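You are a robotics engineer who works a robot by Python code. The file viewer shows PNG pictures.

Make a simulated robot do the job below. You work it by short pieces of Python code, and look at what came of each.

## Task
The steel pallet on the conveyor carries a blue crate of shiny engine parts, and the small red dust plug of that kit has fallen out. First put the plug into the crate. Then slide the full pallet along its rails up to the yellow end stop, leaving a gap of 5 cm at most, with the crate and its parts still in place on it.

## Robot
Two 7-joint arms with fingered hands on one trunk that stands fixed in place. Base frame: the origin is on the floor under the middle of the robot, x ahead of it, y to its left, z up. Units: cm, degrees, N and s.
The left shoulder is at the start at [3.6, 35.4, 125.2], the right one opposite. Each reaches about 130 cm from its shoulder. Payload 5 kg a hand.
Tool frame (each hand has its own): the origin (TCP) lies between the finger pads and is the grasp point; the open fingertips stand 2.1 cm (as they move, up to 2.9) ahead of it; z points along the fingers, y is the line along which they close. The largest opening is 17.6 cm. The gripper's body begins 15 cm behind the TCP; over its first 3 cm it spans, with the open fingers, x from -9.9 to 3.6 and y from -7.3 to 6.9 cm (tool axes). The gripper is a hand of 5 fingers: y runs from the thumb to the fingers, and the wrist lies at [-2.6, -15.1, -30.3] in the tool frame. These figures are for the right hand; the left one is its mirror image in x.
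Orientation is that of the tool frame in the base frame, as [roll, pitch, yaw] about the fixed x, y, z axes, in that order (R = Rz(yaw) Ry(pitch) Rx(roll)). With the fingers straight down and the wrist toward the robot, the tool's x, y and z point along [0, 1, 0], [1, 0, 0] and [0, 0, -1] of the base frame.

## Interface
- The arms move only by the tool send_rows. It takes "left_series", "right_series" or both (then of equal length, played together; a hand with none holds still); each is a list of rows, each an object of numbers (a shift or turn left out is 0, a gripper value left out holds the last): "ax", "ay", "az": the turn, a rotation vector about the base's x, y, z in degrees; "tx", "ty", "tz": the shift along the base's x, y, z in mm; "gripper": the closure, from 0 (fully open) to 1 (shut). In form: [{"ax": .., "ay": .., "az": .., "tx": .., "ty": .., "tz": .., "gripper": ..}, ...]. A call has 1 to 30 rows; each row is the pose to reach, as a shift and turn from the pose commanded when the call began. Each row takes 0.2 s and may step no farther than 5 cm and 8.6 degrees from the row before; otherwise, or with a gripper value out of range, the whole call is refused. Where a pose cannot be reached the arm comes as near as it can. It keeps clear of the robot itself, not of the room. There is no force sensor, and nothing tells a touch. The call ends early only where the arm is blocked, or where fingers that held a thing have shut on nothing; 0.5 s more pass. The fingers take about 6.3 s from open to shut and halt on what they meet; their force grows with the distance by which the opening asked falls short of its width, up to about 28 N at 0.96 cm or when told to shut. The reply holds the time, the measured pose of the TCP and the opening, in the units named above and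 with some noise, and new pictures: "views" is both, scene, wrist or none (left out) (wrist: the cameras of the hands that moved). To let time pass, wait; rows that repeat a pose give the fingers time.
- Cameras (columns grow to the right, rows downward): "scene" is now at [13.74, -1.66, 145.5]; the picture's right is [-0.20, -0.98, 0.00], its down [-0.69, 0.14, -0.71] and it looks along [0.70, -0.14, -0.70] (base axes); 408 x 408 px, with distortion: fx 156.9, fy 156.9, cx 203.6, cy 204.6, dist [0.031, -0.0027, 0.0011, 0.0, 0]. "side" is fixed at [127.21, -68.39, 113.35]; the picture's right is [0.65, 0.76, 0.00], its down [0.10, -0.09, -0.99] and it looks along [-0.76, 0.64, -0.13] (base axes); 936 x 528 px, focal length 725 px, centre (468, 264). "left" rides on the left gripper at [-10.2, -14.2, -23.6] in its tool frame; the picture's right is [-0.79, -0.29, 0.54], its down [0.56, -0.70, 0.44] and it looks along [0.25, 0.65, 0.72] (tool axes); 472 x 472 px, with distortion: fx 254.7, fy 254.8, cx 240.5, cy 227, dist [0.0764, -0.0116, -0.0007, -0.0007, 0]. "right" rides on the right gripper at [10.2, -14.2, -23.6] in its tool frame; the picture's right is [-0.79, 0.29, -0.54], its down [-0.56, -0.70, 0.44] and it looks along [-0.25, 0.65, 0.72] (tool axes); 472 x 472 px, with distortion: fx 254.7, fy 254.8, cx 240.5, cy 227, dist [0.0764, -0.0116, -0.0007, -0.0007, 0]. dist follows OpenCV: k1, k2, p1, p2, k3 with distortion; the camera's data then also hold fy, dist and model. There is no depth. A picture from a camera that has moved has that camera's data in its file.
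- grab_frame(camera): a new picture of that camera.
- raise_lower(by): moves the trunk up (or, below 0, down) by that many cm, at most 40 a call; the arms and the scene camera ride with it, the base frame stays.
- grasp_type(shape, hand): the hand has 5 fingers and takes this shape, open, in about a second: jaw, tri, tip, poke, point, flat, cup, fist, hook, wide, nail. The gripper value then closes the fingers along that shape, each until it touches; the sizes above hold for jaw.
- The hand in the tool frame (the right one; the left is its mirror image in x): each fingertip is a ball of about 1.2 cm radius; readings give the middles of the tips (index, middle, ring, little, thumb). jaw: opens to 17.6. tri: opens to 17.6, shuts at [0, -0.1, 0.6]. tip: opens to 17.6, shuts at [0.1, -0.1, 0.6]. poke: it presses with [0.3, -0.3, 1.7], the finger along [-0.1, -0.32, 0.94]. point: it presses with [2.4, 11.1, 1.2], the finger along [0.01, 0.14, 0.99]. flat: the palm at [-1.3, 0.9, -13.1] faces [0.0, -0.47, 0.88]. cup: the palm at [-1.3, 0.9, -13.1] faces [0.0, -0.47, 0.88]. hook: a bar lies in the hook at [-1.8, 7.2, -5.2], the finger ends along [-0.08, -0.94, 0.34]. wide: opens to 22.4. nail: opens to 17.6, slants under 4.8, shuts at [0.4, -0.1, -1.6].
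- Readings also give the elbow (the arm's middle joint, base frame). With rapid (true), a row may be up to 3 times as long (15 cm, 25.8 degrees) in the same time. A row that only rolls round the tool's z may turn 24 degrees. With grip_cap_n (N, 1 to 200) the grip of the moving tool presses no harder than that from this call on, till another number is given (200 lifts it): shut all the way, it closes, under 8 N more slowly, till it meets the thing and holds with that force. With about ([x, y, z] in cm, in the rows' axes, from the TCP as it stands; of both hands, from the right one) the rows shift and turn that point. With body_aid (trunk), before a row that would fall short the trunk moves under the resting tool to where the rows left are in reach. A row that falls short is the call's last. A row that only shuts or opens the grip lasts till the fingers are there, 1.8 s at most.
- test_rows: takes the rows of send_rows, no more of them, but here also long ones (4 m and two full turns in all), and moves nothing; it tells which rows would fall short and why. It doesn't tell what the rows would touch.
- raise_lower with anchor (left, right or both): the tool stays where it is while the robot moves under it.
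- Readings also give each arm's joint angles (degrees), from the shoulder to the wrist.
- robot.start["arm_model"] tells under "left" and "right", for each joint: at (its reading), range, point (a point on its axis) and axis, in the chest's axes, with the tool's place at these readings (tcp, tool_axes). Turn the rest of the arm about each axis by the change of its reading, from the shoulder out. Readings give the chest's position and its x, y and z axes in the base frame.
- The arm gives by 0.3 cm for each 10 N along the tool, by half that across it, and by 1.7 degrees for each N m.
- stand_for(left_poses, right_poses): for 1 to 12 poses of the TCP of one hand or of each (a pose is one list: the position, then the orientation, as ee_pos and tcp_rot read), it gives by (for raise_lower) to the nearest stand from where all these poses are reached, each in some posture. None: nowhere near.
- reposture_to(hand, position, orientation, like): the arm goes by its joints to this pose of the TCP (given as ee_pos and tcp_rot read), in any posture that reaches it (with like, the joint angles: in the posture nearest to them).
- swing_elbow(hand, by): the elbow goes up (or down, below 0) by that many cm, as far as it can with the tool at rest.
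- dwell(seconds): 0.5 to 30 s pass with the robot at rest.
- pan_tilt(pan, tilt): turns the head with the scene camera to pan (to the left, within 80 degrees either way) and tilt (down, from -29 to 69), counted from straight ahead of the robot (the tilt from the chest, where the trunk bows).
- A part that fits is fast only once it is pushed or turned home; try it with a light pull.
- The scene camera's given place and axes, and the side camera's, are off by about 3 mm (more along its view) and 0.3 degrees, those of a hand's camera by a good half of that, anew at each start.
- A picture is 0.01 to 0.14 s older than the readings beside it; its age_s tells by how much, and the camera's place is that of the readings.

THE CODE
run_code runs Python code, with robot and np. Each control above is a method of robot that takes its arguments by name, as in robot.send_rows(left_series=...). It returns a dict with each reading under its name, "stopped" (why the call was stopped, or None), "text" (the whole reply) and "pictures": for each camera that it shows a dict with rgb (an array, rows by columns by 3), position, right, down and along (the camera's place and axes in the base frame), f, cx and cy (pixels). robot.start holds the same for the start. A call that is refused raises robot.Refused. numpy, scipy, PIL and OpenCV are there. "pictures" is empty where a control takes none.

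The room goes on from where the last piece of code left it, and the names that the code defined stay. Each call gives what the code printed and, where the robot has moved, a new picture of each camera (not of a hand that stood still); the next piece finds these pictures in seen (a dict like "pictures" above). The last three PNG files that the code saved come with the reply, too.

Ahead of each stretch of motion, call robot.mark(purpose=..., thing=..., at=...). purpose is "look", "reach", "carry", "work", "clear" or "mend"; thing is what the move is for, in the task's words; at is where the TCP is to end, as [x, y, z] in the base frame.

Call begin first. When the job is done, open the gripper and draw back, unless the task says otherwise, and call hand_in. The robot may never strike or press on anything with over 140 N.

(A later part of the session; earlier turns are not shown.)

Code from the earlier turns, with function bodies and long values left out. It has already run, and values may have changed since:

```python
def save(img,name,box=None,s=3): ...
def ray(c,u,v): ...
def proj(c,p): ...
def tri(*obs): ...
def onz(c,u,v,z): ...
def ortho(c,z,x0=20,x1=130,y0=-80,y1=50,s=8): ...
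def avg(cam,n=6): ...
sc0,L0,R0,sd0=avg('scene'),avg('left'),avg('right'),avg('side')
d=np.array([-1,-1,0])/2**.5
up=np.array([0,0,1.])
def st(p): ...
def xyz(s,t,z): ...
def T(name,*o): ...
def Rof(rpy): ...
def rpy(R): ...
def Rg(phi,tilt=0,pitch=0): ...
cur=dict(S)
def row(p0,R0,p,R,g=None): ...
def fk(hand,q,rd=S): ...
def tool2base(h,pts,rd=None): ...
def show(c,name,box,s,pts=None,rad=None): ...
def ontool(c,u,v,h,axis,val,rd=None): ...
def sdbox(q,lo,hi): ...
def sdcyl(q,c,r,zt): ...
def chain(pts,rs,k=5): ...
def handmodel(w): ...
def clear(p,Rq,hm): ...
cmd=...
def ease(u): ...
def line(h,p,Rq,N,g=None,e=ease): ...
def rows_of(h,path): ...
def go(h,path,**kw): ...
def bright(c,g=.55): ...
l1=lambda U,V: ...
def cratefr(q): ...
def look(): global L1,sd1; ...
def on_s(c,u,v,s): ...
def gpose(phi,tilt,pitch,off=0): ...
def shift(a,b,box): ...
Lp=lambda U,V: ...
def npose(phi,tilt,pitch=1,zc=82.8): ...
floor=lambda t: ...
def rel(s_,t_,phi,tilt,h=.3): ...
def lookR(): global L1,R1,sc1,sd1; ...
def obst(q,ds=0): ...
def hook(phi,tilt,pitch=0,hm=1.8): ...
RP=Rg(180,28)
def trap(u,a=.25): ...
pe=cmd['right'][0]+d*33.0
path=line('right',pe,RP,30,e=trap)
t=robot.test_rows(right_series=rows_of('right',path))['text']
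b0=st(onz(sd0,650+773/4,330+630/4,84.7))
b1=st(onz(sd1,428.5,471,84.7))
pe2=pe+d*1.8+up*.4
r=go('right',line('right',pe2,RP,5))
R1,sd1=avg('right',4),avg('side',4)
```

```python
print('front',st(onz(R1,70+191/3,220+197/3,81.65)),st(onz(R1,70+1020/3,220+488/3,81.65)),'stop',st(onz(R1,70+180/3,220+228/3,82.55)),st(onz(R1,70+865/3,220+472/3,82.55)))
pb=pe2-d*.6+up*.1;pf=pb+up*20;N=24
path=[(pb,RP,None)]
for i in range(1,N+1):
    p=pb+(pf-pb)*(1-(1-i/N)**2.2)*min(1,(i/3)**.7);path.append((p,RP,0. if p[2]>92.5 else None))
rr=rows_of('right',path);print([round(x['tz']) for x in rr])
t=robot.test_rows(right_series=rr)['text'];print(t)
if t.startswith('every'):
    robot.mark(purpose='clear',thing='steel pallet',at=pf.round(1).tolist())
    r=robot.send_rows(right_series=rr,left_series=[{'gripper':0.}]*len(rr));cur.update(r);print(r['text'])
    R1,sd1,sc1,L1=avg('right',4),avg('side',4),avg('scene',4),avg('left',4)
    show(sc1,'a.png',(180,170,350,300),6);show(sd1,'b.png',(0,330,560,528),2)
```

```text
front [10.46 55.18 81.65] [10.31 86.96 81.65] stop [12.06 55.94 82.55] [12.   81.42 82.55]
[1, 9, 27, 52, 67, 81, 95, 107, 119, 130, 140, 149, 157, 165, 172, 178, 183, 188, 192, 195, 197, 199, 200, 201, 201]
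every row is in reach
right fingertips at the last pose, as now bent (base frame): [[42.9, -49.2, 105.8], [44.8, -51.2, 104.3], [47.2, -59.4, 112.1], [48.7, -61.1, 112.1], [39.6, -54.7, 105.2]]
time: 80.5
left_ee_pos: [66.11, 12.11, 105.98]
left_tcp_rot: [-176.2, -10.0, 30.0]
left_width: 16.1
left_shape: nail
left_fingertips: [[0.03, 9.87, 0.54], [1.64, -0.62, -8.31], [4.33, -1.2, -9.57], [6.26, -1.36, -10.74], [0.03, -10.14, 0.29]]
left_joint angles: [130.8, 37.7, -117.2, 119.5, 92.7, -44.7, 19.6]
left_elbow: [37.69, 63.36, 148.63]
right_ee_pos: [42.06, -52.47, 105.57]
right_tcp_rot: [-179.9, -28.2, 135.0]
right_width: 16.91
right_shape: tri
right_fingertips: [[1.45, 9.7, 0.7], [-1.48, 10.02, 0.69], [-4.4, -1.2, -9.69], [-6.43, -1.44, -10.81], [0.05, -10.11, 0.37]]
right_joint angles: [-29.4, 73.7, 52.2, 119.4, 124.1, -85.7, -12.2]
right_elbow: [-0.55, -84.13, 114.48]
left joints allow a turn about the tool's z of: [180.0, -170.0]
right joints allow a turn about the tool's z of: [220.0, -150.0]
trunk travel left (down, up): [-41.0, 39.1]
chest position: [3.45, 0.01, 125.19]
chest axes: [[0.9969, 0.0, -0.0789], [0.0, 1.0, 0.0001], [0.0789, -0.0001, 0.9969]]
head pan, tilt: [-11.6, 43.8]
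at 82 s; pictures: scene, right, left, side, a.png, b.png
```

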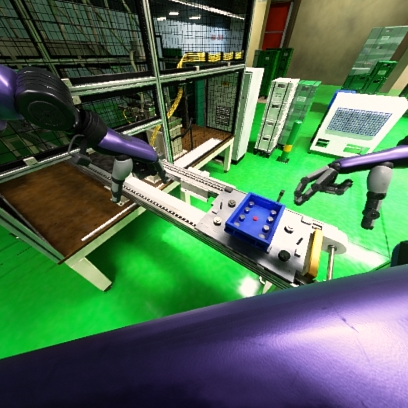

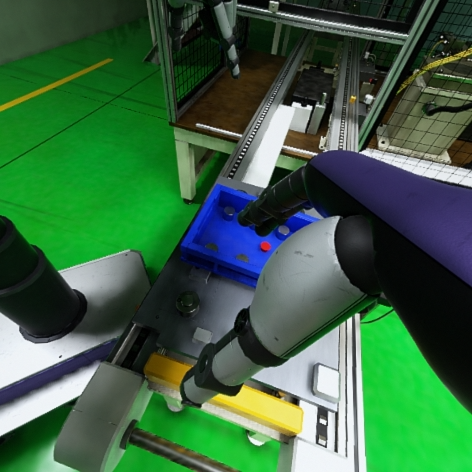

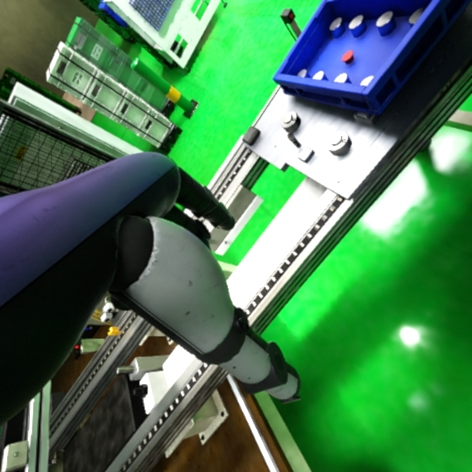

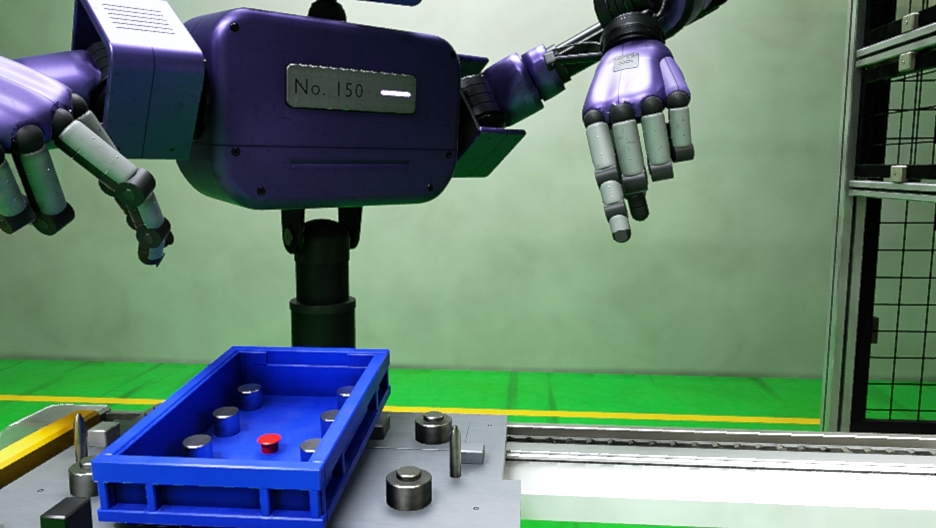

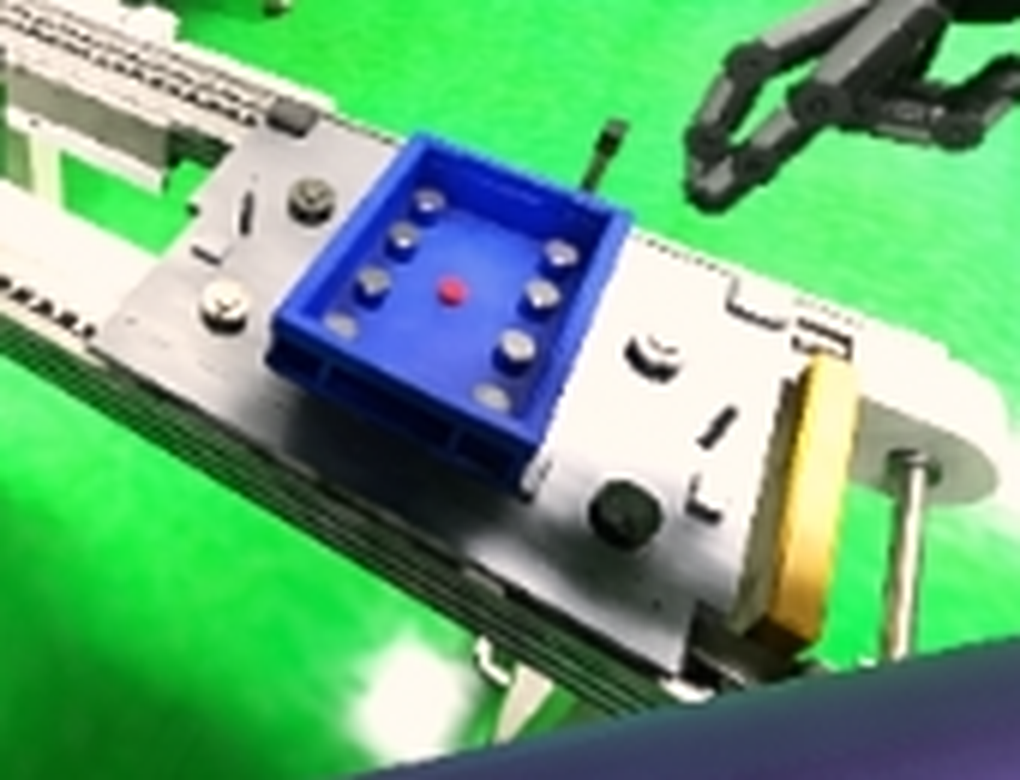

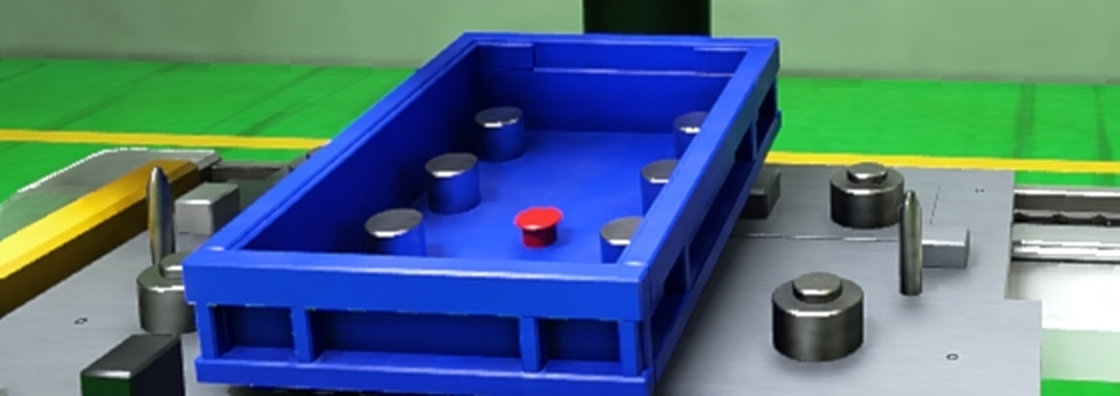

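Request:
hand_in()

```text
Handed in.
```

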